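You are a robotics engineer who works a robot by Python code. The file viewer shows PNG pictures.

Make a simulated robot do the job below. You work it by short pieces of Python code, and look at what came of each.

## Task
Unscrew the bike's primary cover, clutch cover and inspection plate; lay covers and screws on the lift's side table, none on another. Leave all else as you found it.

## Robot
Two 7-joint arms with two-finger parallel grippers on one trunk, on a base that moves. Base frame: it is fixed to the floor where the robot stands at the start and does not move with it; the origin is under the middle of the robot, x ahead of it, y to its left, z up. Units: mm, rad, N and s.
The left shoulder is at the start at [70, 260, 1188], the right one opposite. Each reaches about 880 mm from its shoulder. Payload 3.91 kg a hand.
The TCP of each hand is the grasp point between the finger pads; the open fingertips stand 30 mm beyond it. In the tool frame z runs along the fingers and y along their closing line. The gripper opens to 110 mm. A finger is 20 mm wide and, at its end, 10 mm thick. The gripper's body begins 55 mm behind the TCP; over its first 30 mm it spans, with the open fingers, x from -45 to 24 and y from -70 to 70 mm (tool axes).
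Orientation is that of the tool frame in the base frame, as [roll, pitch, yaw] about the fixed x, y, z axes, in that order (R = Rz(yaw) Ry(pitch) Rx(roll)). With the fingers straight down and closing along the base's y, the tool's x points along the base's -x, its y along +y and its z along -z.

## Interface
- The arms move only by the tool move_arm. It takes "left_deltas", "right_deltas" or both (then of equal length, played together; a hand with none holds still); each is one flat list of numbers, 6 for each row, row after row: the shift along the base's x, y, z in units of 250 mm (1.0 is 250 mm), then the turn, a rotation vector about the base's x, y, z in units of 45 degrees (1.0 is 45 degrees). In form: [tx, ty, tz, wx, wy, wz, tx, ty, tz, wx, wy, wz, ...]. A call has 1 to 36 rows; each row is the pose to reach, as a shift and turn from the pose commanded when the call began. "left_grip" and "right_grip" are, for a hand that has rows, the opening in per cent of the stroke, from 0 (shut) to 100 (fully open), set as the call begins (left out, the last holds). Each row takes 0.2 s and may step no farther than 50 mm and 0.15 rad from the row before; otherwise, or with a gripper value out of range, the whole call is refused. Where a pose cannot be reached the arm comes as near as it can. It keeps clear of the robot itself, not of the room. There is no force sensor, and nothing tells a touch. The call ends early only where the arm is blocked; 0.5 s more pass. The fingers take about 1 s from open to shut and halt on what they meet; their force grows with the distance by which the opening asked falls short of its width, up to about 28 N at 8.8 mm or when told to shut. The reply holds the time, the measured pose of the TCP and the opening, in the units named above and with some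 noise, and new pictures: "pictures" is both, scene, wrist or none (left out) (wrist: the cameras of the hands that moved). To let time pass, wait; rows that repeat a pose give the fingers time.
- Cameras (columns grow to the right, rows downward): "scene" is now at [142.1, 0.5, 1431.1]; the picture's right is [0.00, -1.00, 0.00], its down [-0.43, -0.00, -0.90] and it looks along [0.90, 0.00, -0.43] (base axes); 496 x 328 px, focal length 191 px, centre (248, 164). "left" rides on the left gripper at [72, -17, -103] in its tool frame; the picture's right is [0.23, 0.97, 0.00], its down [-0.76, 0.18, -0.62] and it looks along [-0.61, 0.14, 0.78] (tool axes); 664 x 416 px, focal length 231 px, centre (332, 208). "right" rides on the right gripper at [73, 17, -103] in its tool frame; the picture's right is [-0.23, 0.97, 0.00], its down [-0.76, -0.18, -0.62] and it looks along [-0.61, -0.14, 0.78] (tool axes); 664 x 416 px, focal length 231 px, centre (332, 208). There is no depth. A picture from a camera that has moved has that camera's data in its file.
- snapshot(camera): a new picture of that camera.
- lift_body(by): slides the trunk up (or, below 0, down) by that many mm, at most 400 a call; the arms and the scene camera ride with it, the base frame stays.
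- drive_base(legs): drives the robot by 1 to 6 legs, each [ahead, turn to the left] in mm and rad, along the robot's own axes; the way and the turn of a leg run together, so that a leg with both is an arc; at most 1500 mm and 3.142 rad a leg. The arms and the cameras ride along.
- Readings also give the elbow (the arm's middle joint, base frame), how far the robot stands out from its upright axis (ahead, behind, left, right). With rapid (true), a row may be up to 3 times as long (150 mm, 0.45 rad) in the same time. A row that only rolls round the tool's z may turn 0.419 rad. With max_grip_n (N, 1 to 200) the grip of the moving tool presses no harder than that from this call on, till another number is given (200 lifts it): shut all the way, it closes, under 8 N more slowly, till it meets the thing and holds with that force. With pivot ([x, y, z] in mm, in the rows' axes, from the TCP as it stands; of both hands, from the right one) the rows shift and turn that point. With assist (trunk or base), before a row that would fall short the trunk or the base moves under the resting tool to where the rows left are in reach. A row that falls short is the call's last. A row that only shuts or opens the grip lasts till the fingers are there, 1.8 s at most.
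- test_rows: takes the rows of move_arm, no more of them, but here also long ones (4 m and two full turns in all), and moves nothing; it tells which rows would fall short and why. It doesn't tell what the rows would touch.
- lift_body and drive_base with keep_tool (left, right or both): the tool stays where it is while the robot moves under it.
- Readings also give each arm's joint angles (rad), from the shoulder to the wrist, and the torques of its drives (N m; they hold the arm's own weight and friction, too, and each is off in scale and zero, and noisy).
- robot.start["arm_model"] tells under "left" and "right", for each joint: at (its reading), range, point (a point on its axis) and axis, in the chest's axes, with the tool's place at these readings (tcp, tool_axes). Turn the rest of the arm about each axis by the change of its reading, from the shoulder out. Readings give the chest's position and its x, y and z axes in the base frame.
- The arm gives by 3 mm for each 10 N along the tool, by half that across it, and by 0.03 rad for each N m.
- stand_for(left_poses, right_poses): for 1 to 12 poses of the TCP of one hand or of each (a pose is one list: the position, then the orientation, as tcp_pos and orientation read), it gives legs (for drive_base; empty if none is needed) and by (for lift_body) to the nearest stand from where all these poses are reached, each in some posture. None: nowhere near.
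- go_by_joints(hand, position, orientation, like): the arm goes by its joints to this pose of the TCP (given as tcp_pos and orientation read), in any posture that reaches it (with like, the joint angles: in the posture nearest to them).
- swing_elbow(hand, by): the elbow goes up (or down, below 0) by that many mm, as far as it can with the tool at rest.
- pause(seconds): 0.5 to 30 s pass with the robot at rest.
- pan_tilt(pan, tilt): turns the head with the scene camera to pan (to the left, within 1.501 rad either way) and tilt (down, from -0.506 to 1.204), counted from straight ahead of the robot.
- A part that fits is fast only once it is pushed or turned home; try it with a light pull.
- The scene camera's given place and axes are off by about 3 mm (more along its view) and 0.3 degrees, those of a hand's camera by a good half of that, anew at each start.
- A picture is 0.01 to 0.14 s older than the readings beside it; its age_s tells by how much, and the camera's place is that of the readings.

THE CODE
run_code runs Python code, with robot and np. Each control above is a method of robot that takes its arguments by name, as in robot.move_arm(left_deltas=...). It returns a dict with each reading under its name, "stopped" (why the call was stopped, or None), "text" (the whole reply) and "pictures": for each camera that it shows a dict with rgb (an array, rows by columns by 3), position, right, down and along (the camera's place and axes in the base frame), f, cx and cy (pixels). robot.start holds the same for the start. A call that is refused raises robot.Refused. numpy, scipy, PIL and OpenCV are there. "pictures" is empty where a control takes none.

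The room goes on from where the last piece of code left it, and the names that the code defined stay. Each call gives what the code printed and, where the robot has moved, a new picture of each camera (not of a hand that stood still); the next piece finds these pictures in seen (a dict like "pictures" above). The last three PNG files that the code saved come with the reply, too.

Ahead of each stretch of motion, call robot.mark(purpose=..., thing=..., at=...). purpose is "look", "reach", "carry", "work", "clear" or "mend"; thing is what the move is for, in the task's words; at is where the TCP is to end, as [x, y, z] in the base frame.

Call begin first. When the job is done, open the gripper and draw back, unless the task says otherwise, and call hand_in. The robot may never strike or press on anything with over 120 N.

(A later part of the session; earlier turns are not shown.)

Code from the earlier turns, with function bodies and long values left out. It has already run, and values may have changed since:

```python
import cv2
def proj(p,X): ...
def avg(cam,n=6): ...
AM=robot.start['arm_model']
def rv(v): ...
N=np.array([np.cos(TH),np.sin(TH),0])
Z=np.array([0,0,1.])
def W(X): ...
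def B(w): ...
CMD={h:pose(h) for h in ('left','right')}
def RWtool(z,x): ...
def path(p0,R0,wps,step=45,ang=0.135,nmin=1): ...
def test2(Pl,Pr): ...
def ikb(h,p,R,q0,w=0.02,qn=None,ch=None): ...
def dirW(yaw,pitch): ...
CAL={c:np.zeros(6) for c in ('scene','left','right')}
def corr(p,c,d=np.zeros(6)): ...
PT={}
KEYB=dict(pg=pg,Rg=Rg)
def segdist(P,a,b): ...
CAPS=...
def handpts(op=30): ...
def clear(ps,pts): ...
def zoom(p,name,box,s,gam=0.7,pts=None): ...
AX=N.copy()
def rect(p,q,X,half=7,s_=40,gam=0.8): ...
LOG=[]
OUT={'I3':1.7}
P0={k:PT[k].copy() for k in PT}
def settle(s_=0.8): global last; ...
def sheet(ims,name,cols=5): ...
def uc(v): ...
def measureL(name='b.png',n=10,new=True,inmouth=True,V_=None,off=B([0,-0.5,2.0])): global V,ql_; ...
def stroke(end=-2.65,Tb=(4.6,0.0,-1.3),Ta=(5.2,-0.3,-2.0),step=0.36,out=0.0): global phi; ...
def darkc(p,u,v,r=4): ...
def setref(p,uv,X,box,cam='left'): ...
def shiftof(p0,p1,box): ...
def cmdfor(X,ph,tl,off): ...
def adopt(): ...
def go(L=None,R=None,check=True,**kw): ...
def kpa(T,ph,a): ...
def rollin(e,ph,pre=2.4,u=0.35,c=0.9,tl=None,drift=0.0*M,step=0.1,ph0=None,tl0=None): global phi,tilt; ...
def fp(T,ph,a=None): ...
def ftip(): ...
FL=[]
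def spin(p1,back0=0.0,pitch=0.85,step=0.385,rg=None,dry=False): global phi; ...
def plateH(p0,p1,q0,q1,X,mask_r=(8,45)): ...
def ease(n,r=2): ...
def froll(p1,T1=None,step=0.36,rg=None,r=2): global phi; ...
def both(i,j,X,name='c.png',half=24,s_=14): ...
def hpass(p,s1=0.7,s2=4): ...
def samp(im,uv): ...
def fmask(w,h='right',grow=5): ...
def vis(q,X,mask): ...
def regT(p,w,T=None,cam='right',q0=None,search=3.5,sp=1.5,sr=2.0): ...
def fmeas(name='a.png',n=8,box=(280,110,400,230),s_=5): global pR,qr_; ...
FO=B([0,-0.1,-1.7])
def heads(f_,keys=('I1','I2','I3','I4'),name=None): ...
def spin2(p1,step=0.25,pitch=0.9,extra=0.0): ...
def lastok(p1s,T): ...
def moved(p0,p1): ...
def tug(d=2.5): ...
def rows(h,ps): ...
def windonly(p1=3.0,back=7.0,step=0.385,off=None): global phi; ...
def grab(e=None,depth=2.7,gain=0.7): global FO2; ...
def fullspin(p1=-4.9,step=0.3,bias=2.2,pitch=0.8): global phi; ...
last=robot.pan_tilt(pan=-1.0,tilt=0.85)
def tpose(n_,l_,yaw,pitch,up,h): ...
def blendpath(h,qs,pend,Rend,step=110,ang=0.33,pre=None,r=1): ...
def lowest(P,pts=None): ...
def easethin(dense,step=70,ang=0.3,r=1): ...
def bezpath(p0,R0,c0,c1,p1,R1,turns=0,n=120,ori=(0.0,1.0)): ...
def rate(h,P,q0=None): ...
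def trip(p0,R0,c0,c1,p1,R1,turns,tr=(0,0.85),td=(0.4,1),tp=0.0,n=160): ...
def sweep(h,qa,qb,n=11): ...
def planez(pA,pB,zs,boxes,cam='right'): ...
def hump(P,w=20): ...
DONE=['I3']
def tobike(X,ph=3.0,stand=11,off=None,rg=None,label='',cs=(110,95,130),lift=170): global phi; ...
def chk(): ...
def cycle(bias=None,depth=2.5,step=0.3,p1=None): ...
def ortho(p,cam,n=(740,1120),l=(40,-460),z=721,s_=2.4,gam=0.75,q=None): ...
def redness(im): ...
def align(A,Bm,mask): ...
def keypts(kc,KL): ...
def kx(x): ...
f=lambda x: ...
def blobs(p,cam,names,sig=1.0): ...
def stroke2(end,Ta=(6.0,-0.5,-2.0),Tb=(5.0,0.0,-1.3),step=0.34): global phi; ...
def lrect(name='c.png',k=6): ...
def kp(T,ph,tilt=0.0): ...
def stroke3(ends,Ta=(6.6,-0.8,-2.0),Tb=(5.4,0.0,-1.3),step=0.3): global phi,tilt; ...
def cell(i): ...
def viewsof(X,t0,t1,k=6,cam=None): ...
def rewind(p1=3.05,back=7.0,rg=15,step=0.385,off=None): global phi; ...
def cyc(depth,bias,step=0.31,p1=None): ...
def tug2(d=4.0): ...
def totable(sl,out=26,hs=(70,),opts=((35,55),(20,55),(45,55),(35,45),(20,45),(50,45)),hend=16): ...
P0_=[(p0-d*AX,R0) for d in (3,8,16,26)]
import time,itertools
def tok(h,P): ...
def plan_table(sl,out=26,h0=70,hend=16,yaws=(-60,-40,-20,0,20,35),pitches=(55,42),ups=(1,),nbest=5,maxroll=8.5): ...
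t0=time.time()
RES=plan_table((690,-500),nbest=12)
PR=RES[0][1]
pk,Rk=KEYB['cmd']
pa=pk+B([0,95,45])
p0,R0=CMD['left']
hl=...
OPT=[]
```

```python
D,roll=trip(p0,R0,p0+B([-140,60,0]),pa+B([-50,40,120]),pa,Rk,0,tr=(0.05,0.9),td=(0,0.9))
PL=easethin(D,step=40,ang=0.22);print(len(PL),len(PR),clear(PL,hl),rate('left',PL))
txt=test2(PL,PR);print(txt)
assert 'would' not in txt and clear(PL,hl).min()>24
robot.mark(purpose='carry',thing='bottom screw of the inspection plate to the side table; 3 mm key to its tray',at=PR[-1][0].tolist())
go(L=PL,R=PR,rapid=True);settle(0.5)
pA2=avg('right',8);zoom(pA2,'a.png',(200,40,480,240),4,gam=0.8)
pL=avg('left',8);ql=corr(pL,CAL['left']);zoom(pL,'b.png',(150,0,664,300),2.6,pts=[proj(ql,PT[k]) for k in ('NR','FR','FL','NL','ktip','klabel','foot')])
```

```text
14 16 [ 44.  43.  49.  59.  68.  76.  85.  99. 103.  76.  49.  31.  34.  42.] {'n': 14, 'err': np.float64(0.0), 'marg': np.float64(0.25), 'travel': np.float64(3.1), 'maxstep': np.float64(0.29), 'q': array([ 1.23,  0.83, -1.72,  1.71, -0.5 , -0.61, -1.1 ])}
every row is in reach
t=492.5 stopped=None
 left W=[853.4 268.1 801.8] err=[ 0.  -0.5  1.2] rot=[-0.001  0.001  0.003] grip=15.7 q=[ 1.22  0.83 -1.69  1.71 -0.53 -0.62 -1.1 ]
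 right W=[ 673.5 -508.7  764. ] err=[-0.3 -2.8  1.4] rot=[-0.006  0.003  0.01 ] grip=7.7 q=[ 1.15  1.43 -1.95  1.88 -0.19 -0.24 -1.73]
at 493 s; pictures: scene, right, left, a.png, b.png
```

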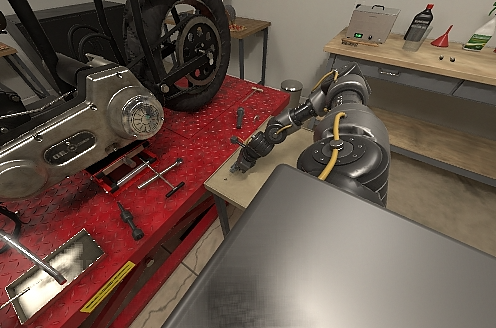

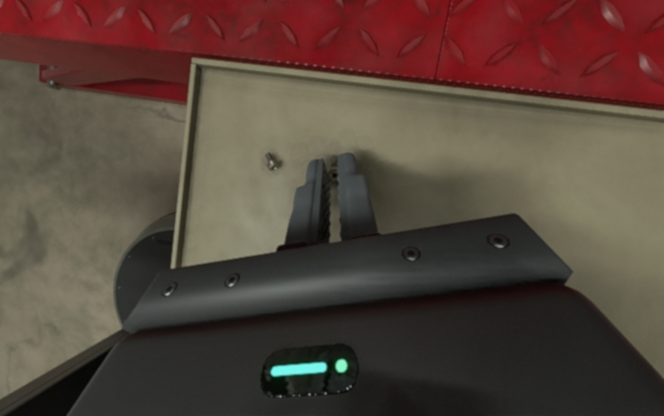

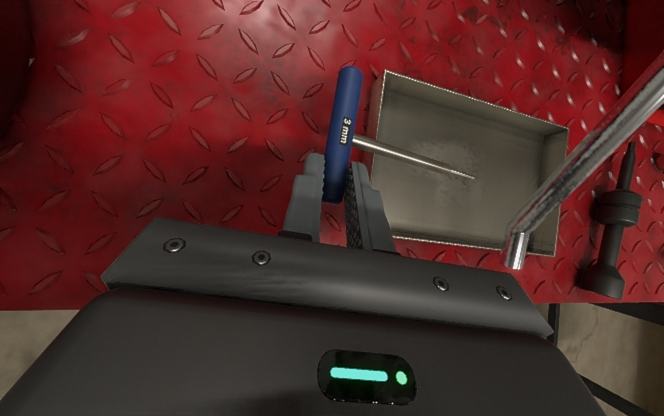

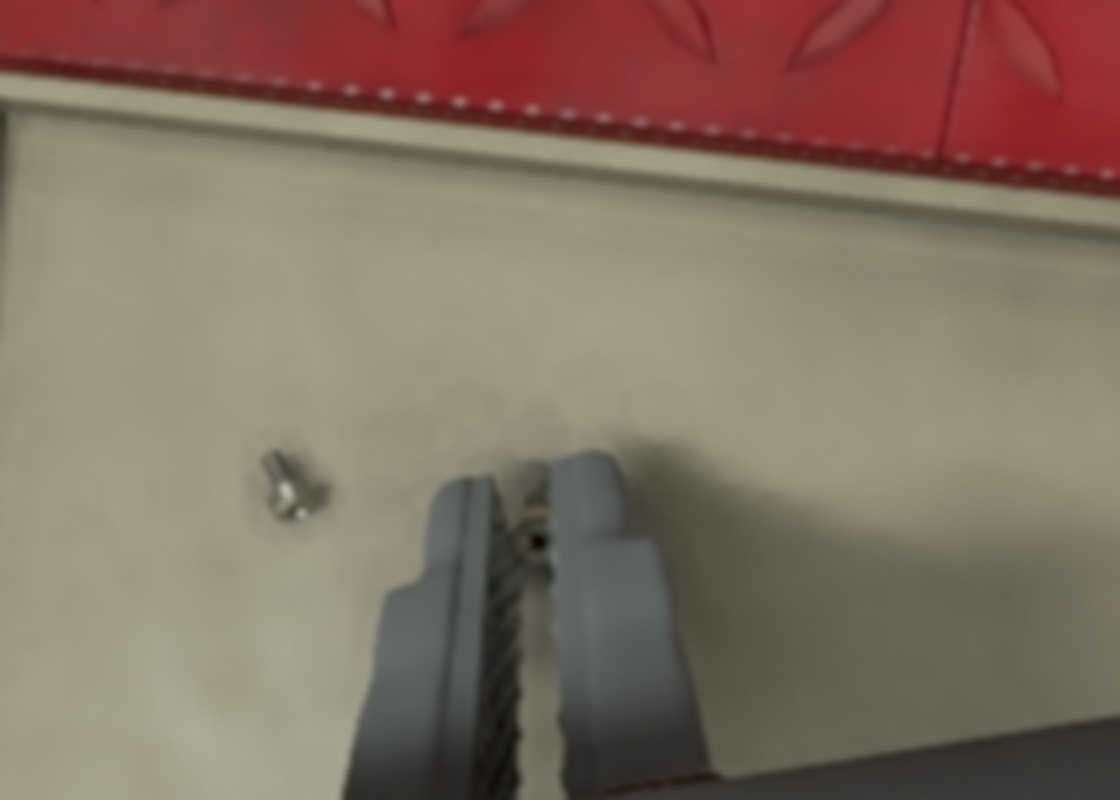

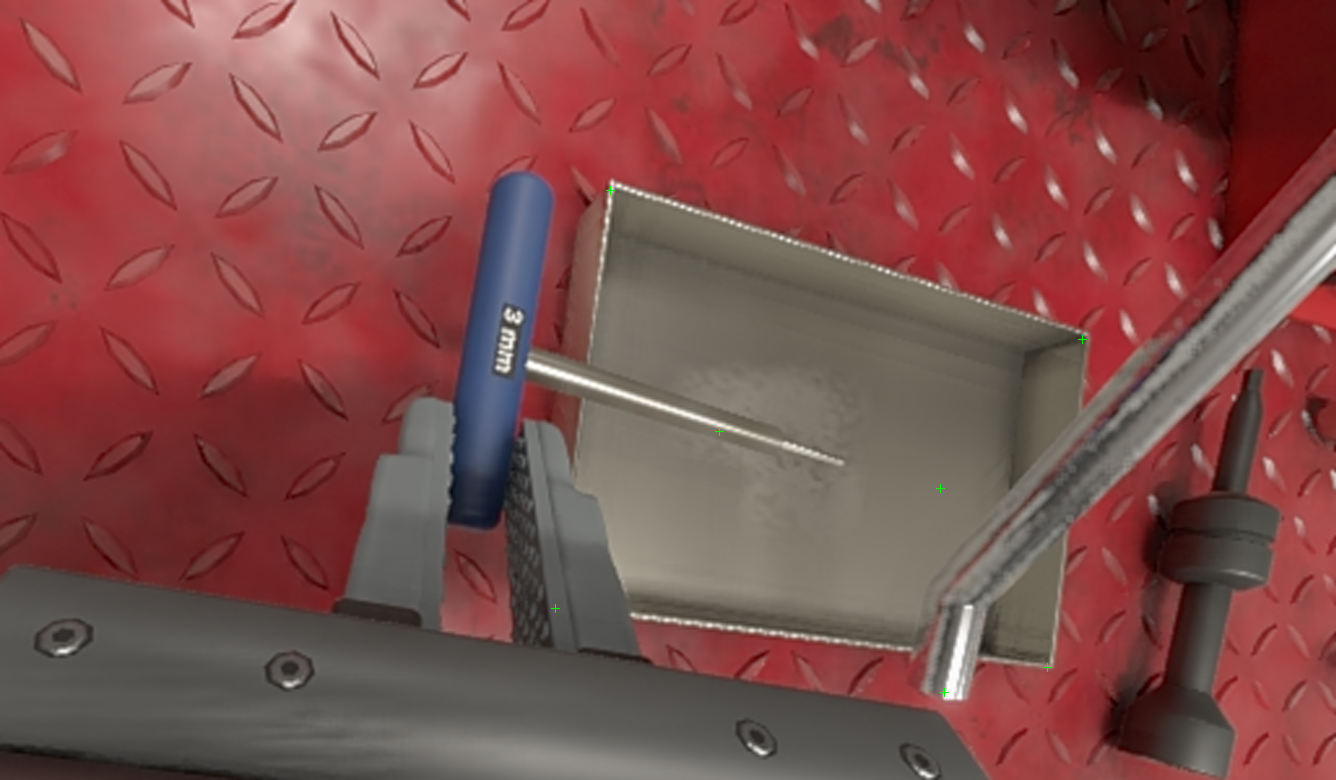

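```python
p_,R_=CMD['right']
PL=path(pa,Rk,[(pk+B([0,12,38]),Rk),(pk+B([0,3,20]),Rk),(pk+B([0,0,8]),Rk),(pk+B([0,0,1.5]),Rk)],step=30)
PR=[(p_-9.5*t*Z,R_) for t in np.linspace(0,1,len(PL)+1)[1:]]
go(L=PL,R=PR)
robot.mark(purpose='clear',thing='bottom screw of the inspection plate; 3 mm key',at=(p_+40*Z).tolist())
go(L=[CMD['left']],R=[CMD['right']],lg=30,rg=16,quiet=True)
pL=avg('left',6);zoom(pL,'b.png',(150,0,664,300),2.2)
pA2=avg('right',8);zoom(pA2,'a.png',(200,40,480,240),4,gam=0.8)
```

```text
t=494.5 stopped=None
 left W=[856.2 174.5 756.9] err=[ 2.8  0.9 -0.2] rot=[-0.003  0.001  0.003] grip=15.7 q=[ 1.15  0.6  -1.72  1.62 -0.49 -0.75 -1.04]
 right W=[ 673.1 -506.   753.2] err=[-0.8 -0.1  0.1] rot=[-0.006  0.003  0.01 ] grip=7.7 q=[ 1.12  1.4  -1.96  1.86 -0.15 -0.23 -1.74]
at 495 s; pictures: scene, right, left, b.png, a.png
```

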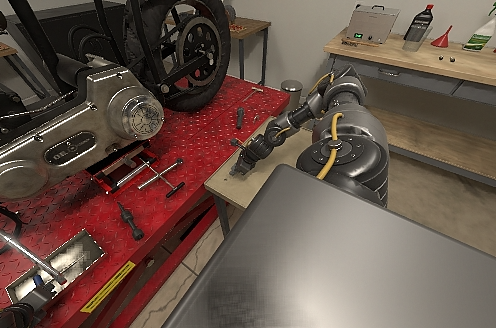

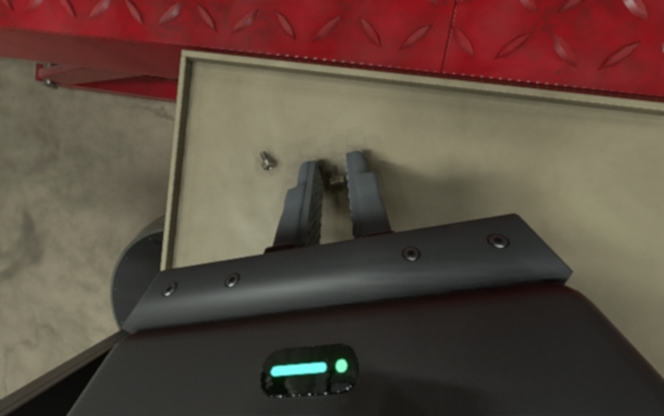

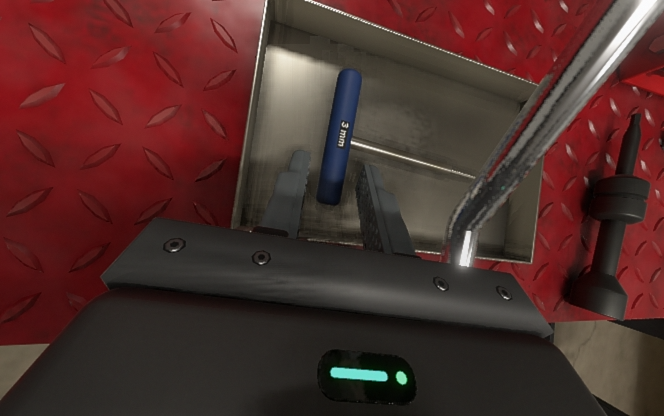

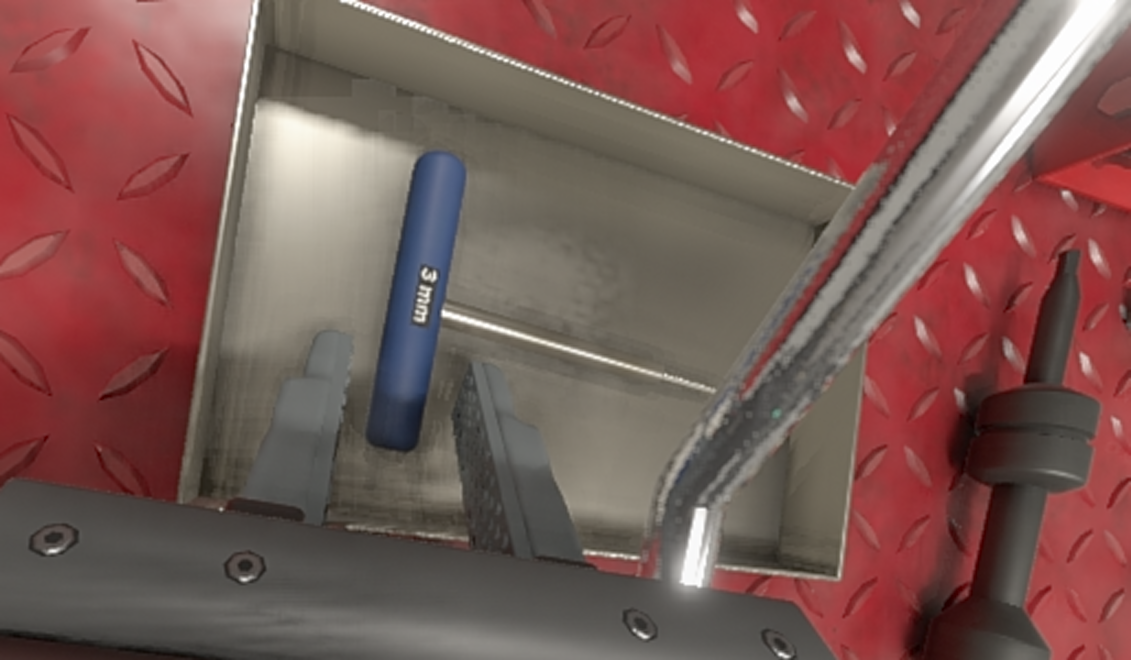

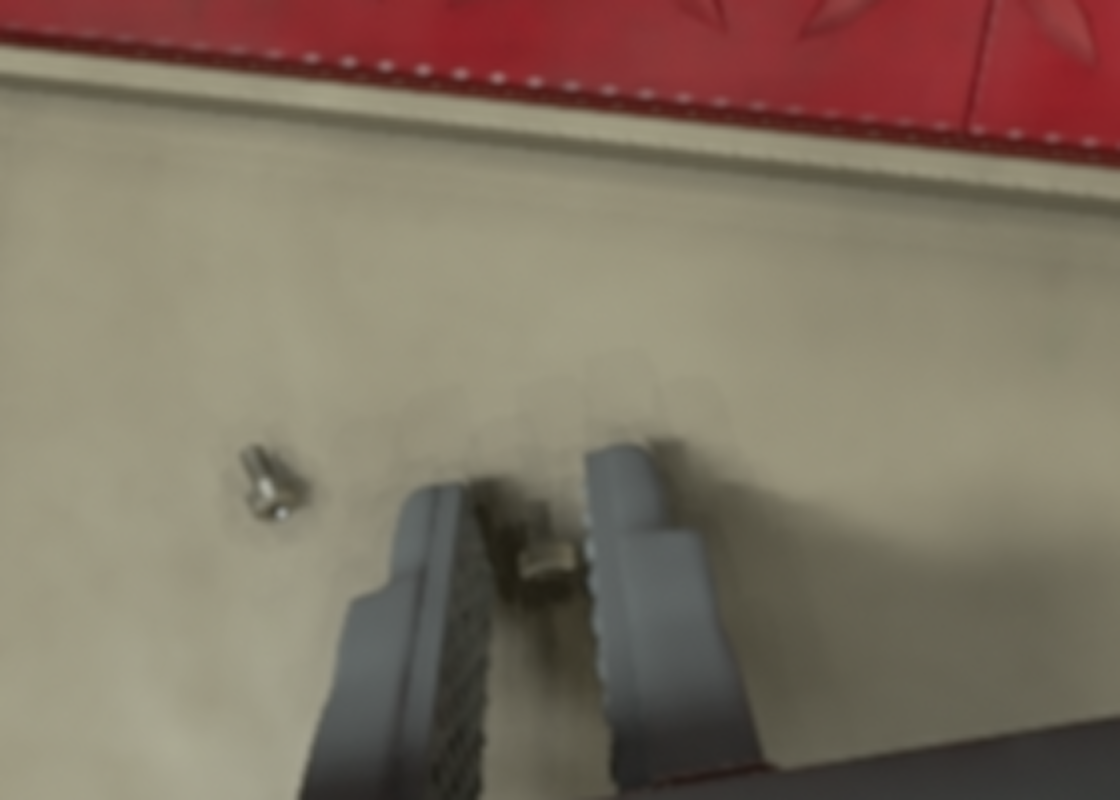

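```python
DONE.append('I2')
def densehand(op=0,h='left',wrist=True):
    sg=-1 if h=='left' else 1
    P=[[x,y,z] for x in np.linspace(-45,24,5) for y in np.linspace(-57,57,7) for z in (-55,-70,-85,-100,-115,-135)]
    P+=[[x,s_*(op/2+d),z] for x in (-10,0,10) for s_ in (-1,1) for d,z in ((0,30),(10,30),(11,15),(14,8),(17,-5),(18,-20),(20,-35),(20,-50))]
    P+=[[72+a,sg*17+b,-103+c_] for a in (-35,-20,0,22) for b in (-22,0,22) for c_ in (-28,-8,15)]
    if wrist: P+=[[48*np.cos(a),48*np.sin(a),z] for a in np.arange(0,6.28,0.52) for z in (-150,-180,-210,-240,-270)]
    return np.array(P,float)
def sweepgap(X,c,ntip):
    """gap of points X (W) to the volume swept by the right hand spinning on axis c=(lat,z), fingertips at ntip"""
    r_=np.hypot(X[:,1]-c[0],X[:,2]-c[1]);d=ntip-X[:,0];g=[]
    for d0,d1,R in ((-5,45,23),(30,95,32),(83,125,73),(110,180,101),(160,330,62)):
        g.append(np.hypot(np.maximum(r_-R,0),np.maximum(np.maximum(d0-d,d-d1),0))-np.minimum(np.maximum(R-r_,0),np.maximum(np.minimum(d-d0,d1-d),0)))
    return np.min(g,0)
def bikegap(X):
    g=[985-X[:,0]+np.maximum(X[:,2]-1150,0)*0.5]
    g.append(np.hypot(np.maximum(np.hypot(X[:,1]-0,X[:,2]-1004)-45,0),np.maximum(962-X[:,0],0)))
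    g.append(np.hypot(np.maximum(np.hypot(X[:,1]+349,X[:,2]-1010)-90,0),np.maximum(915-X[:,0],0)))
    g+=[segdist(X,a,b)-rr for a,b,rr in CAPS]
    return np.min(g,0)
HL=densehand(0);far=HL[:,2]<0;res=[]
for cl,cz in ((-92,1012),(-95,1002),(-95,1022),(-105,996)):
  for yaw in range(-60,-5,8):
    for pitch in range(-40,56,8):
      for ro in range(0,360,20):
        R=RWtool(dirW(yaw,pitch),[0,0,1.0])@rv(Z*np.radians(ro))
        tips=np.array([[x,y,30] for x in (-10,10) for y in (-10,10)]);k=np.argmax(tips@R.T@N);p=B([979.5,cl,cz])-R@tips[k]
        X=W(p+HL@R.T);a=sweepgap(X,(-140.5,1031.3),978).min();b=bikegap(X[far]).min()
        res.append((min(a,b),a,b,cl,cz,yaw,pitch,ro,p,R))
res.sort(key=lambda t:-t[0]);n_=0
lo,hi=np.array(AM['left']['range']).T
CAND=[]
for r_ in res[:400]:
    for q7 in (1.5,-1):
        q,e_,er=ikb('left',r_[8],r_[9],[1.3,0.5,-1.4,1.6,-0.5,0,q7],w=0.01)
        if e_<1 and er<0.01:
            CAND.append(r_);print(np.round(r_[:8]),q.round(2),np.min(np.minimum(q-lo,hi-q)).round(2));n_+=1;break
    if n_>24: break
```

```text
[   6.    6.   11.  -95. 1002.  -44.  -32.  240.] [ 0.89 -0.1  -1.32  0.65  0.79  0.5   0.07] 0.3
[   6.    6.   11. -105.  996.  -44.  -32.  240.] [ 0.87 -0.14 -1.25  0.6   0.75  0.57  0.02] 0.26
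[   6.    7.    6.  -95. 1002.  -52.   -8.  260.] [ 1.2   0.21 -1.76  1.15  0.53  0.01 -0.05] 0.61
[   6.    6.    6.  -92. 1012.  -52.   -8.  260.] [ 1.22  0.23 -1.75  1.19  0.52  0.   -0.05] 0.63
[   6.    6.   11.  -92. 1012.  -44.  -32.  240.] [ 0.91 -0.07 -1.38  0.71  0.82  0.44  0.1 ] 0.33
[   5.    7.    5.  -95. 1002.  -52.  -24.  240.] [ 0.99  0.06 -1.5   0.86  0.69  0.37  0.18] 0.46
[   5.    6.    5. -105.  996.  -52.  -24.  240.] [ 0.98  0.02 -1.49  0.8   0.69  0.39  0.18] 0.42
[   3.    3.    8.  -92. 1012.  -52.    0.  260.] [ 1.31  0.27 -1.79  1.28  0.36 -0.1   0.01] 0.67
[   3.    3.    8.  -95. 1002.  -52.    0.  260.] [ 1.29  0.25 -1.8   1.26  0.38 -0.09  0.01] 0.65
[   3.    7.    3.  -95. 1002.  -52.  -16.  260.] [ 1.14  0.18 -1.7   1.08  0.64  0.12 -0.08] 0.58
[   3.    3.    4.  -95. 1022.  -52.   -8.  260.] [ 1.23  0.23 -1.75  1.2   0.5  -0.02 -0.05] 0.63
[   3.    4.    3. -105.  996.  -52.  -16.  260.] [ 1.13  0.15 -1.71  1.04  0.66  0.12 -0.07] 0.55
[   3.    7.    3.  -92. 1012.  -52.  -16.  260.] [ 1.15  0.2  -1.69  1.12  0.63  0.1  -0.09] 0.6
[   3.    3.    9.  -95. 1002.  -36.  -40.  240.] [ 0.82 -0.22 -1.    0.56  0.75  0.73 -0.17] 0.18
[   3.    3.    5.  -92. 1012.  -52.  -24.  240.] [ 1.    0.08 -1.51  0.91  0.68  0.34  0.18] 0.49
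[   2.    3.    2. -105.  996.  -52.  -40.  320.] [ 0.94 -0.28 -0.69  0.22  0.13  1.17 -1.84] 0.12
[   2.    5.    2.  -95. 1022.  -52.  -16.  260.] [ 1.17  0.2  -1.69  1.14  0.62  0.08 -0.08] 0.6
[   1.    1.   10.  -95. 1002.  -52.  -16.  240.] [ 1.07  0.16 -1.6   1.05  0.58  0.17  0.19] 0.56
[   1.    1.    4. -105.  996.  -44.  -40.  220.] [ 0.84 -0.27 -0.76  0.43  0.36  0.98 -0.04] 0.13
[   1.    1.    9.  -92. 1012.  -36.  -40.  240.] [ 0.84 -0.19 -1.09  0.59  0.83  0.65 -0.1 ] 0.21
[   1.    1.    1.  -95. 1022.  -60.   24.  200.] [ 1.48  0.24 -1.54  1.23 -0.4   0.03  1.12] 0.64
[   1.    7.    1. -105.  996.  -52.  -40.  340.] [ 0.91 -0.25 -0.86  0.32  0.45  1.08 -1.88] 0.15
[   1.    9.    1. -105.  996.  -52.  -40.   40.] [ 0.93 -0.25 -0.56  0.3  -0.19  1.13  2.75] 0.15
[   1.    1.    5.  -95. 1002.  -52.    8.  260.] [ 1.39  0.27 -1.82  1.32  0.21 -0.15  0.1 ] 0.67
[   1.    1.    3.  -95. 1022.  -52.    0.  260.] [ 1.33  0.27 -1.78  1.3   0.34 -0.11  0.02] 0.67
at 495 s; pictures: none, as the robot has not moved
```

```python
ims=[]
sel=[f_ for f_ in FL if f_['t'] in (257.0,259.1,425.1,488.4,319.0,236.1,230.9)]
views=[(f_['t'],f_['p'],f_['q']) for f_ in sel]+[(LOG[i]['t'],LOG[i]['V']['left'],LOG[i]['ql']) for i in (89,65,79)]+[(LOG[i]['t'],LOG[i]['V']['right'],LOG[i]['qr']) for i in (55,94)]
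for t,p,q_ in views:
    im=rect(p,q_,PT['dot'],half=80,s_=5,gam=0.6)[175:625].copy();cv2.putText(im,'%.0f %s'%(t,W(q_['position']-PT['dot']).round(0)),(5,20),0,0.6,(0,255,0),2);ims.append(im)
sheet(ims[:6],'a.png',2);sheet(ims[6:],'b.png',2)
```

```text
at 495 s; pictures: a.png, b.png
```

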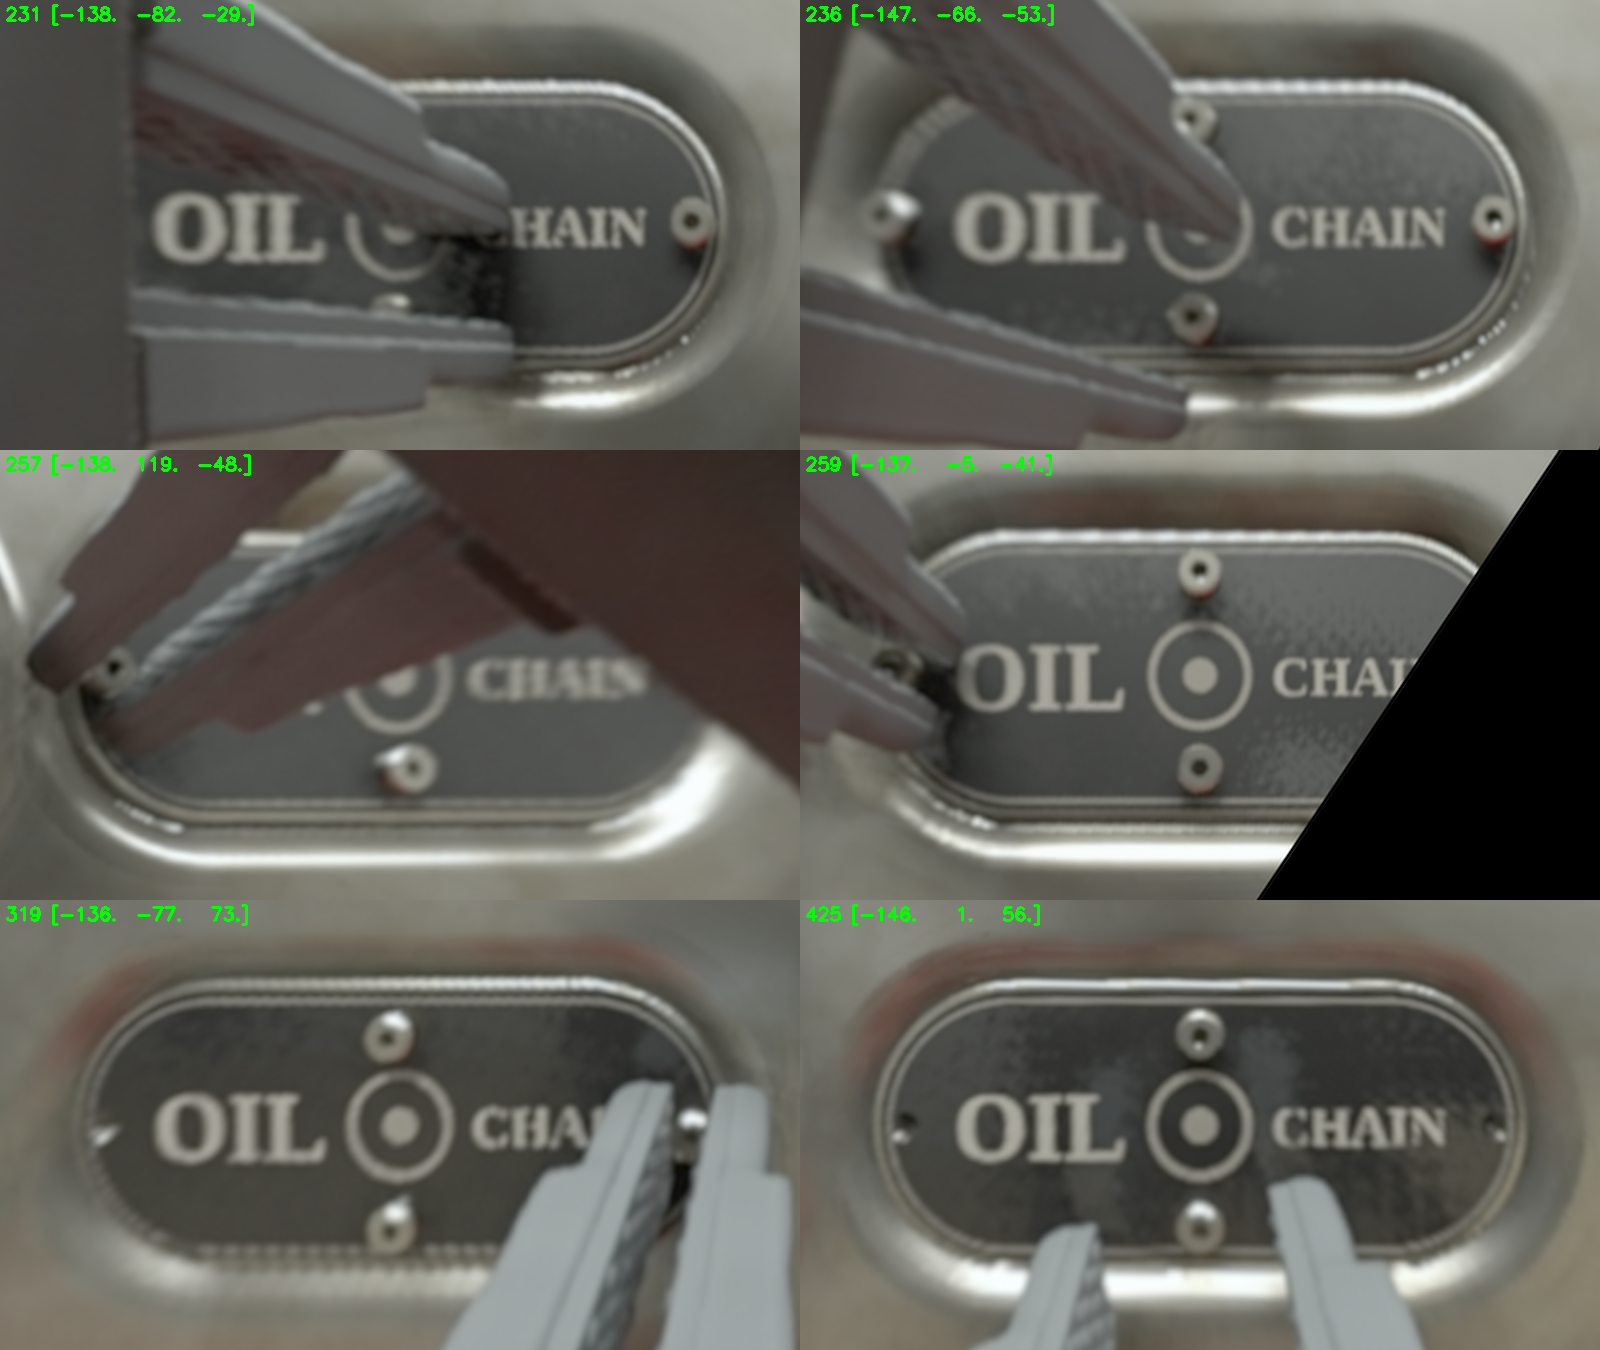

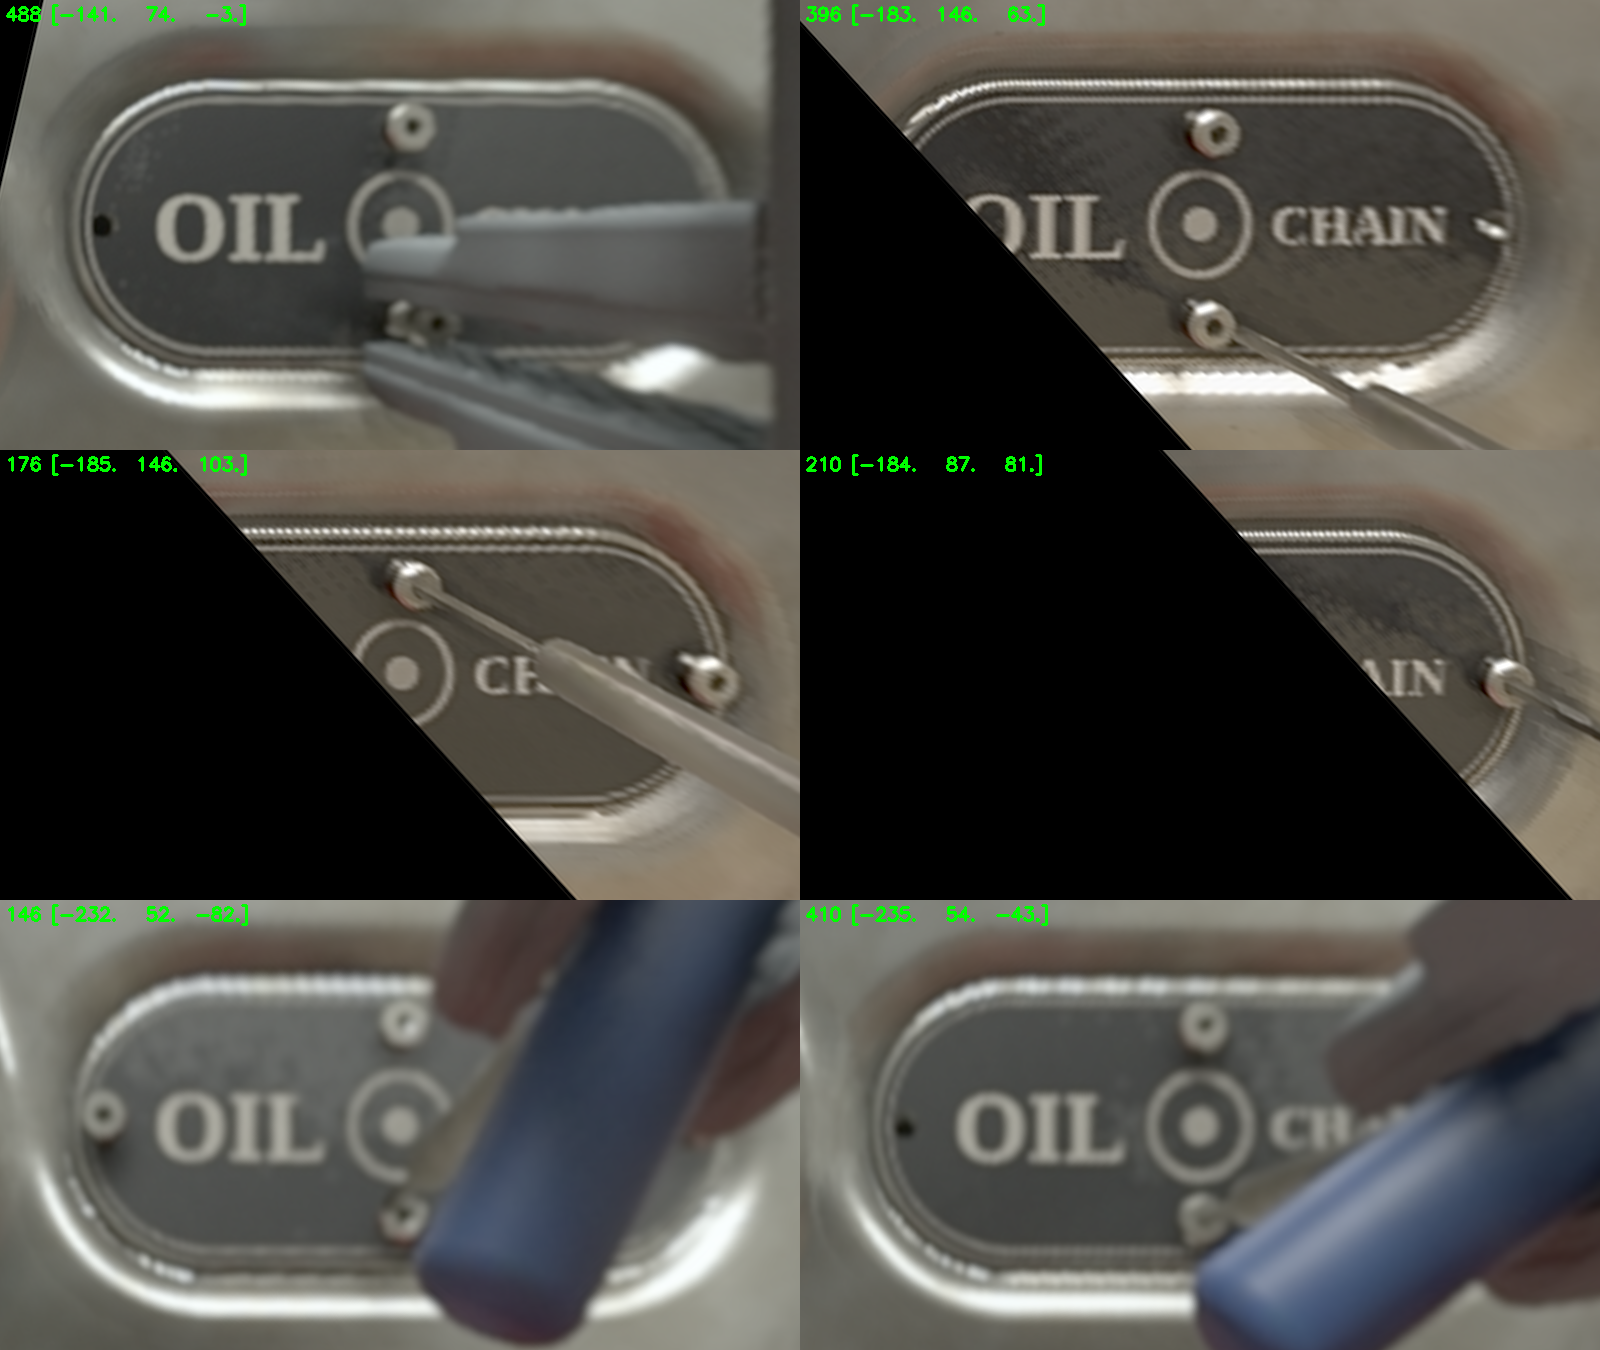

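```python
from scipy.spatial import cKDTree
HR=densehand(17,'right')
def rightcloud(X,phs,backs=(0,10,26)):
    return np.vstack([W(fp(X-b*AX,ph)[0]+HR@fp(X,ph)[1].T) for ph in phs for b in backs])
tree=cKDTree(rightcloud(P0['I4']-1*N,np.arange(0.3,-3.5,-0.1)))
res=[]
for cl,cz in ((-92,1012),(-95,1002),(-95,1022)):
  for yaw in range(-56,-20,6):
    for pitch in range(-24,40,8):
      for ro in range(0,360,15):
        R=RWtool(dirW(yaw,pitch),[0,0,1.0])@rv(Z*np.radians(ro))
        tips=np.array([[x,y,30] for x in (-10,10) for y in (-10,10)]);k=np.argmax(tips@R.T@N);p=B([979.5,cl,cz])-R@tips[k]
        X=W(p+HL@R.T);b=bikegap(X[far]).min()
        if b<10: continue
        a=tree.query(X)[0].min()-4
        res.append((min(a,b),a,b,cl,cz,yaw,pitch,ro,p,R))
res.sort(key=lambda t:-t[0]);n_=0;CAND=[]
for r_ in res[:200]:
    for q7 in (1.5,-1):
        q,e_,er=ikb('left',r_[8],r_[9],[1.3,0.5,-1.4,1.6,-0.5,0,q7],w=0.01)
        if e_<1 and er<0.01:
            CAND.append(r_);print(np.round(r_[:8]),q.round(2),np.min(np.minimum(q-lo,hi-q)).round(2),W(r_[9].T).round(2).tolist()[:2]);n_+=1;break
    if n_>14: break
```

```text
[  10.   10.   13.  -95. 1002.  -50.  -16.  255.] [ 1.1   0.15 -1.69  1.04  0.67  0.11 -0.02] 0.55 [[0.79, 0.57, -0.25], [0.03, 0.37, 0.93]]
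[   9.    9.   10.  -92. 1012.  -50.  -16.  255.] [ 1.11  0.16 -1.69  1.07  0.65  0.09 -0.03] 0.57 [[0.79, 0.57, -0.25], [0.03, 0.37, 0.93]]
[   6.    6.   12.  -95. 1002.  -50.   -8.  255.] [ 1.19  0.21 -1.74  1.18  0.53 -0.04  0.  ] 0.61 [[0.76, 0.59, -0.26], [0.11, 0.27, 0.96]]
[   6.    6.   11.  -92. 1012.  -50.   -8.  255.] [ 1.2   0.23 -1.73  1.21  0.51 -0.05  0.  ] 0.63 [[0.76, 0.59, -0.26], [0.11, 0.27, 0.96]]
[   5.    5.   17.  -95. 1002.  -44.  -24.  255.] [ 1.04  0.09 -1.64  0.98  0.82  0.1  -0.1 ] 0.49 [[0.75, 0.62, -0.24], [-0.1, 0.46, 0.88]]
[   4.    4.   21.  -95. 1002.  -44.  -24.  240.] [ 0.98  0.05 -1.56  0.92  0.78  0.18  0.12] 0.45 [[0.75, 0.48, -0.46], [0.09, 0.6, 0.79]]
[   3.    3.   12.  -92. 1012.  -50.   -8.  240.] [ 1.17  0.24 -1.65  1.23  0.45 -0.04  0.21] 0.64 [[0.71, 0.5, -0.5], [0.31, 0.41, 0.86]]
[   3.    3.   16.  -92. 1012.  -44.  -24.  255.] [ 1.05  0.11 -1.64  1.02  0.81  0.08 -0.11] 0.51 [[0.75, 0.62, -0.24], [-0.1, 0.46, 0.88]]
[   1.    1.   14.  -95. 1002.  -44.  -24.  270.] [ 1.06  0.08 -1.73  0.95  0.88  0.06 -0.3 ] 0.48 [[0.69, 0.72, -0.0], [-0.29, 0.28, 0.91]]
[   1.    1.   14.  -95. 1002.  -50.  -16.  240.] [ 1.07  0.16 -1.61  1.07  0.6   0.12  0.17] 0.56 [[0.75, 0.45, -0.48], [0.23, 0.5, 0.83]]
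[   1.    1.   12.  -95. 1002.  -50.   -8.  240.] [ 1.16  0.22 -1.66  1.21  0.47 -0.02  0.2 ] 0.62 [[0.71, 0.5, -0.5], [0.31, 0.41, 0.86]]
[   1.    1.   11.  -92. 1012.  -44.  -24.  270.] [ 1.08  0.1  -1.73  1.    0.87  0.04 -0.31] 0.5 [[0.69, 0.72, -0.0], [-0.29, 0.28, 0.91]]
[   0.    0.   16.  -95. 1002.  -44.  -16.  255.] [ 1.12  0.17 -1.7   1.15  0.7  -0.07 -0.09] 0.57 [[0.72, 0.65, -0.25], [-0.01, 0.37, 0.93]]
[   0.    0.   16.  -95. 1002.  -44.  -16.   75.] [ 0.72  0.02 -0.72  1.23 -0.05  0.11  2.33] 0.42 [[-0.72, -0.65, 0.25], [0.01, -0.37, -0.93]]
[   0.    0.   12.  -95. 1002.  -44.  -24.   90.] [ 0.71 -0.02 -0.72  1.1   0.03  0.34  2.04] 0.38 [[-0.69, -0.72, 0.0], [0.29, -0.28, -0.91]]
at 495 s; pictures: none, as the robot has not moved
```

```python
ph_,Rh_=CAND[0][8],CAND[0][9];pwait=ph_-120*Rh_[:,2]-15*N
p0,R0=CMD['left'];p1=p0-45*R0[:,2]+B([0,8,8])
D,roll=trip(p1,R0,p1+B([-60,30,90]),pwait+B([-90,60,-10]),pwait,Rh_,0,tr=(0.1,1),td=(0.1,1));print(roll)
PL=[(p0-20*R0[:,2],R0),(p1,R0)]+easethin(D,step=40,ang=0.2)
print(len(PL),rate('left',PL),tok('left',PL),[round(bikegap(W(p+HL@R.T)).min()) for p,R in PL])
CUR='I4';PT['I4']=P0['I4']-0.8*N;OUT['I4']=0.8
def plan_back(X,ph=2.28,stand=11,off=None,cs=(110,80),lift=170,verbose=3):
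    p_,R_=CMD['right'];pe,Re=fp(X-stand*AX+(FO if off is None else off),ph);res=[];q7=last['right_joint angles'][6]
    for c,(td,tr),turns in itertools.product(cs,(((0,0.6),(0.1,1)),((0,0.5),(0.2,1)),((0,0.7),(0,1)),((0.2,0.9),(0,0.9))),(0,1)):
        D2,roll2=trip(p_,R_,p_+B([0,20,lift]),pe-c*AX,pe,Re,turns,tr=tr,td=td,n=80);P=easethin(D2,ang=0.38)
        if abs(q7+roll2*0.75-(ph-0.1))>2.2 or not tok('right',P): continue
        a=rate('right',P)
        if a['q'][6]>ph-1.4: res.append((a['travel']+3*a['maxstep'],P,a,round(roll2,1),c,td,tr))
    res.sort(key=lambda t:t[0])
    for r_ in res[:verbose]: print(r_[2:],'hump',min(hump(r_[1])[2:]))
    return res
RES=plan_back(PT['I4'])
PR=RES[0][1];print(test2(PL,PR))
```

```text
-1.4352650556024933
14 {'n': 14, 'err': np.float64(0.0), 'marg': np.float64(0.38), 'travel': np.float64(3.3), 'maxstep': np.float64(0.29), 'q': array([ 0.76,  0.45, -1.29,  1.54,  0.41,  0.15, -0.43])} True [34, 56, 61, 64, 70, 78, 83, 92, 97, 103, 93, 84, 47, 29]
({'n': 17, 'err': np.float64(0.0), 'marg': np.float64(0.0), 'travel': np.float64(5.9), 'maxstep': np.float64(0.41), 'q': array([ 0.75,  0.26, -1.04,  1.72,  0.93, -0.82,  2.46])}, np.float64(5.6), 80, (0, 0.6), (0.1, 1)) hump 43
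({'n': 17, 'err': np.float64(0.0), 'marg': np.float64(0.04), 'travel': np.float64(6.0), 'maxstep': np.float64(0.39), 'q': array([ 0.76,  0.26, -1.04,  1.72,  0.93, -0.82,  2.46])}, np.float64(5.6), 80, (0, 0.7), (0, 1)) hump 44
({'n': 17, 'err': np.float64(0.0), 'marg': np.float64(0.0), 'travel': np.float64(6.0), 'maxstep': np.float64(0.42), 'q': array([ 0.73,  0.24, -1.  ,  1.72,  0.91, -0.81,  2.44])}, np.float64(5.6), 110, (0, 0.6), (0.1, 1)) hump 53
every row is in reach
at 495 s; pictures: scene
```

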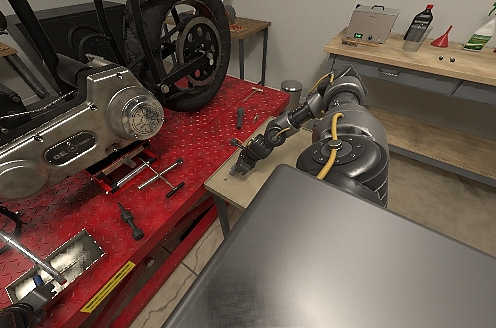

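```python
print(sweepgap(W(pwait+densehand(33)@Rh_.T),(-140.5,1031.3),978).min())
PR=RES[2][1]
robot.mark(purpose='reach',thing='top screw of the inspection plate',at=PR[-1][0].tolist())
go(L=PL,R=PR,rapid=True);phi=2.28;settle(0.5)
e=fmeas('a.png',n=10,box=(270,110,410,230),s_=6);print(heads(FL[-1],('I4',)))
```

```text
34.76707841376934
t=499.1 stopped=None
 left W=[863.9   7.1 953.9] err=[0.2 1.  0. ] rot=[-0.001 -0.004 -0.001] grip=33.0 q=[ 0.76  0.45 -1.29  1.53  0.42  0.16 -0.43]
 right W=[ 934.2 -140.6 1030.5] err=[-0.7 -0.1  0.9] rot=[-0.013  0.002 -0.002] grip=17.9 q=[ 0.59  0.1  -0.72  1.74  0.76 -0.72  2.24]
t 499.6 phi 2.28 fingertips [-11.03  -0.62  -1.08] cmd [-11.   -0.1  -1.7] grip 17.9 cc 0.96 tq [14.09, -3.19, 1.49, 5.89, 0.02, 0.84, 0.25]
{'I4': (-0.09, -0.14)}
at 500 s; pictures: scene, right, left, a.png
```

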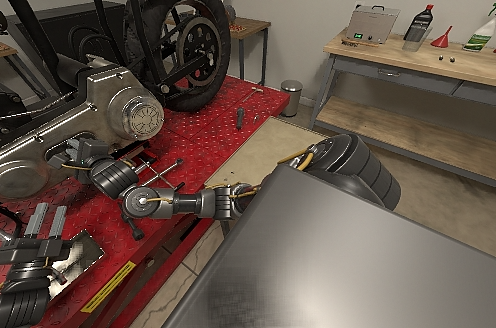

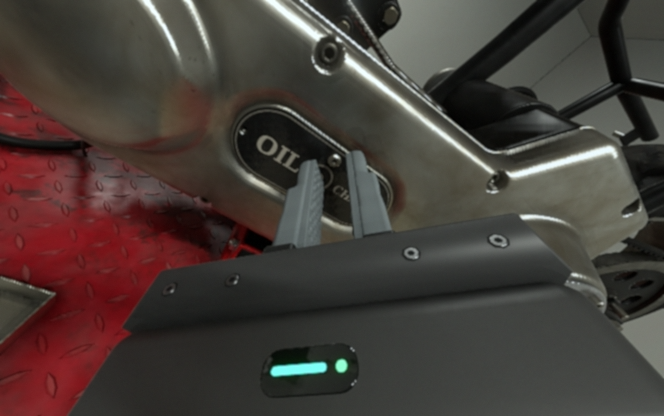

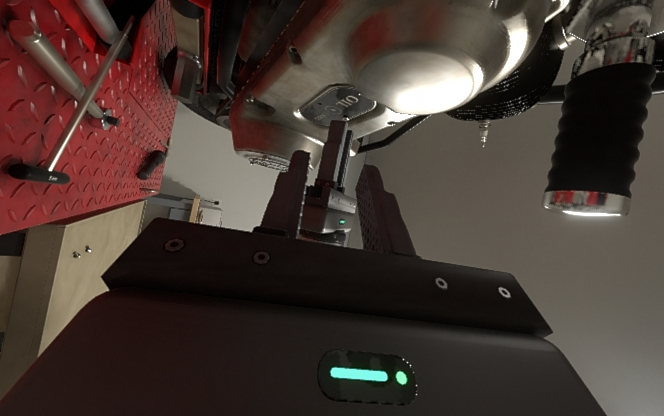

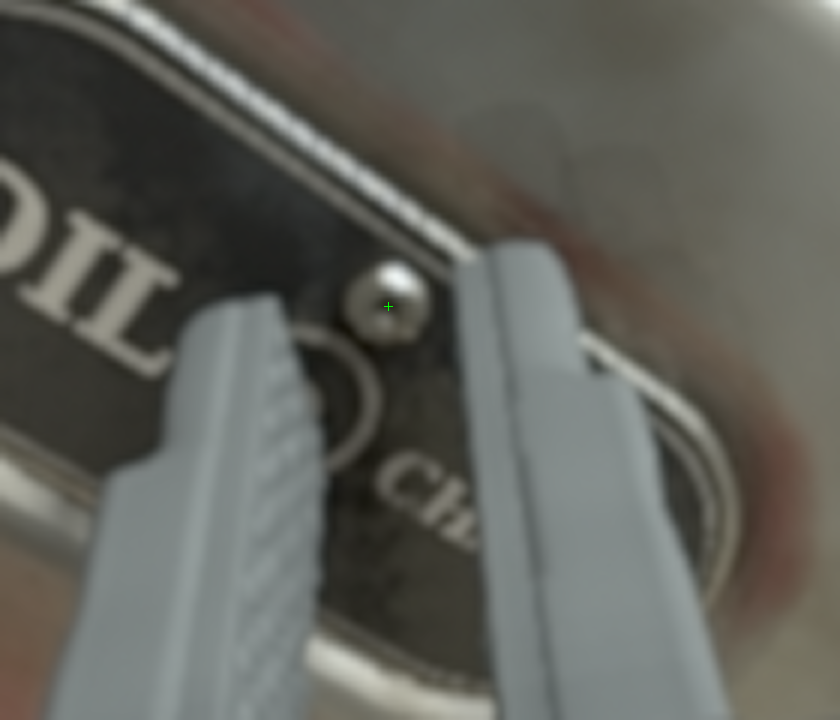

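```python
w_=W(e);T=ftip()+B([1.2-w_[0],-0.8*w_[1],-0.7*w_[2]])
go(R=[fp(T-d*AX,phi) for d in (6,2,0,0)],quiet=True,rg=14)
e=fmeas(None,n=6)
robot.mark(purpose='work',thing='top screw of the inspection plate',at=CMD['right'][0].tolist())
pre=max(0,1.2-W(e)[0])+0.3
go(R=[fp(ftip()-0.5*pre*AX,phi)],rg=0,quiet=True);go(R=[fp(ftip()-0.5*pre*AX,phi)],quiet=True);chk()
assert 6.8<last['right_gripper_width']<9
PEND=max(-4.6,lastok(np.arange(-4.9,-2.5,0.1),ftip())+0.2);print(PEND)
for p1 in (1.5,-0.3,PEND):
    p0_=phi;spin2(p1,step=0.2 if p1>0 else 0.27,pitch=0.9)
    d=0.9*(p0_-p1)/6.283;PT[CUR]=PT[CUR]-d*N;OUT[CUR]+=d
    if not chk(): break
print(OUT)
```

```text
t 500.6 phi 2.28 fingertips [ 0.17 -0.04  0.42] cmd [ 1.2  0.4 -0.9] grip 15.7 cc 0.98 tq [15.0, -3.89, 1.68, 6.0, 0.04, 0.89, 0.25]
phi 2.28 grip 7.4 err [0.  1.7 0.4] tq [14.66, -3.09, 1.57, 5.64, 0.24, 0.89, 0.26]
-4.6
phi 1.50 grip 7.5 err [ 0.9  0.7 -0.9] tq [17.22, -2.67, 4.27, 6.19, 0.89, 1.31, 0.25]
phi -0.30 grip 7.5 err [-0.1  0.8  0.2] tq [15.74, -1.76, 4.68, 2.39, 0.77, 0.6, 0.28]
phi -4.60 grip 7.5 err [ 0.7 -0.1  1.3] tq [19.28, -1.88, 5.22, -2.58, 1.91, -0.57, 0.29]
{'I3': 4.6617778131465855, 'I2': np.float64(5.578171255769537), 'I4': 1.7855164730224415, 'I1': np.float64(4.299801050453605)}
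at 510 s; pictures: scene, right
```

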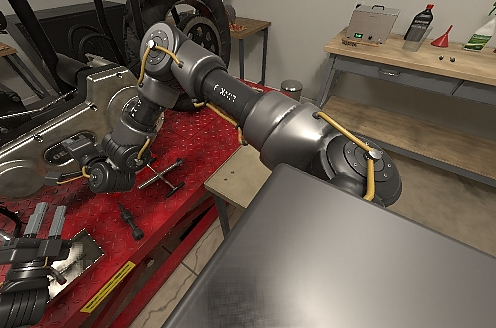

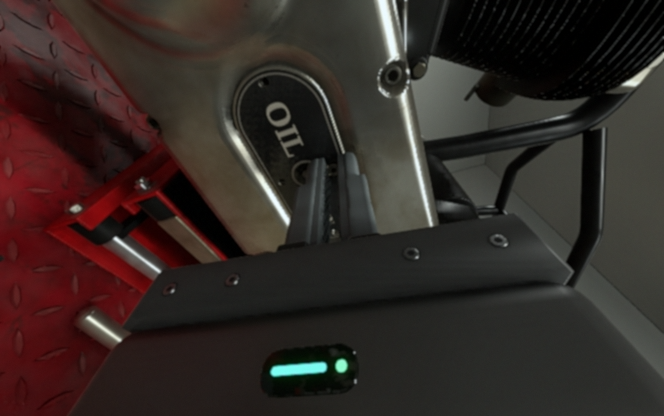

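```python
def fullspin(p1=-4.9,step=0.3,bias=2.2,pitch=1.0):
    global phi
    T0=ftip();n=int(np.ceil((phi-p1)/step))+1;fr=ease(n,1);out=pitch*(phi-p1)/6.283
    P=[fp(T0-AX*(out*t+bias*min(1,1.5*t)),phi+(p1-phi)*t) for t in fr]
    go(R=P,rapid=True,quiet=True);phi=p1;PT[CUR]=PT[CUR]-N*out;OUT[CUR]=OUT.get(CUR,0)+out
r_=cyc(0.6,0.2);print(r_,OUT)
if not r_:
    rewind(2.95);e=fmeas('a.png',n=10,box=(270,110,410,230),s_=6);print(heads(FL[-1],('I4',)))
    for k,c_ in enumerate(CAND[:8]):
        PLh=[(c_[8]+2*N,c_[9])]*27;Pt=[fp(PT[CUR],ph) for ph in np.linspace(2.95,-4.6,27)]
        print(k,np.round(c_[:8]),test2(PLh,Pt)[:230])
```

```text
t 515.8 phi 2.95 fingertips [-4.76 -0.4  -0.26] cmd [-5.   0.1 -1.2] grip 16.6 cc 0.90 tq [14.08, -4.69, -0.32, 5.94, -0.24, 0.88, 0.23]
 head {'I4': (0.66, -0.11)}
 spun: grip 7.6 errN 0.6 out 3.0
phi -4.60 grip 7.6 err [0.6 1.5 0.4] tq [18.42, -1.01, 4.15, -2.68, 1.83, -0.51, 0.3]
None {'I3': 4.6617778131465855, 'I2': np.float64(5.578171255769537), 'I4': 2.987171733248448, 'I1': np.float64(4.299801050453605)}
t 528.9 phi 2.95 fingertips [-5.28 -0.35 -0.8 ] cmd [-5.   0.1 -1.2] grip 16.3 cc 0.91 tq [14.29, -4.48, -0.45, 6.37, -0.27, 0.9, 0.24]
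{'I4': (0.95, -0.0)}
0 [  10.   10.   13.  -95. 1002.  -50.  -16.  255.] every row is in reach
1 [   9.    9.   10.  -92. 1012.  -50.  -16.  255.] every row is in reach
2 [   6.    6.   12.  -95. 1002.  -50.   -8.  255.] every row is in reach
3 [   6.    6.   11.  -92. 1012.  -50.   -8.  255.] every row is in reach
4 [   5.    5.   17.  -95. 1002.  -44.  -24.  255.] every row is in reach
5 [   4.    4.   21.  -95. 1002.  -44.  -24.  240.] every row is in reach
6 [   3.    3.   12.  -92. 1012.  -50.   -8.  240.] every row is in reach
7 [   3.    3.   16.  -92. 1012.  -44.  -24.  255.] every row is in reach
at 529 s; pictures: scene, right, a.png
```

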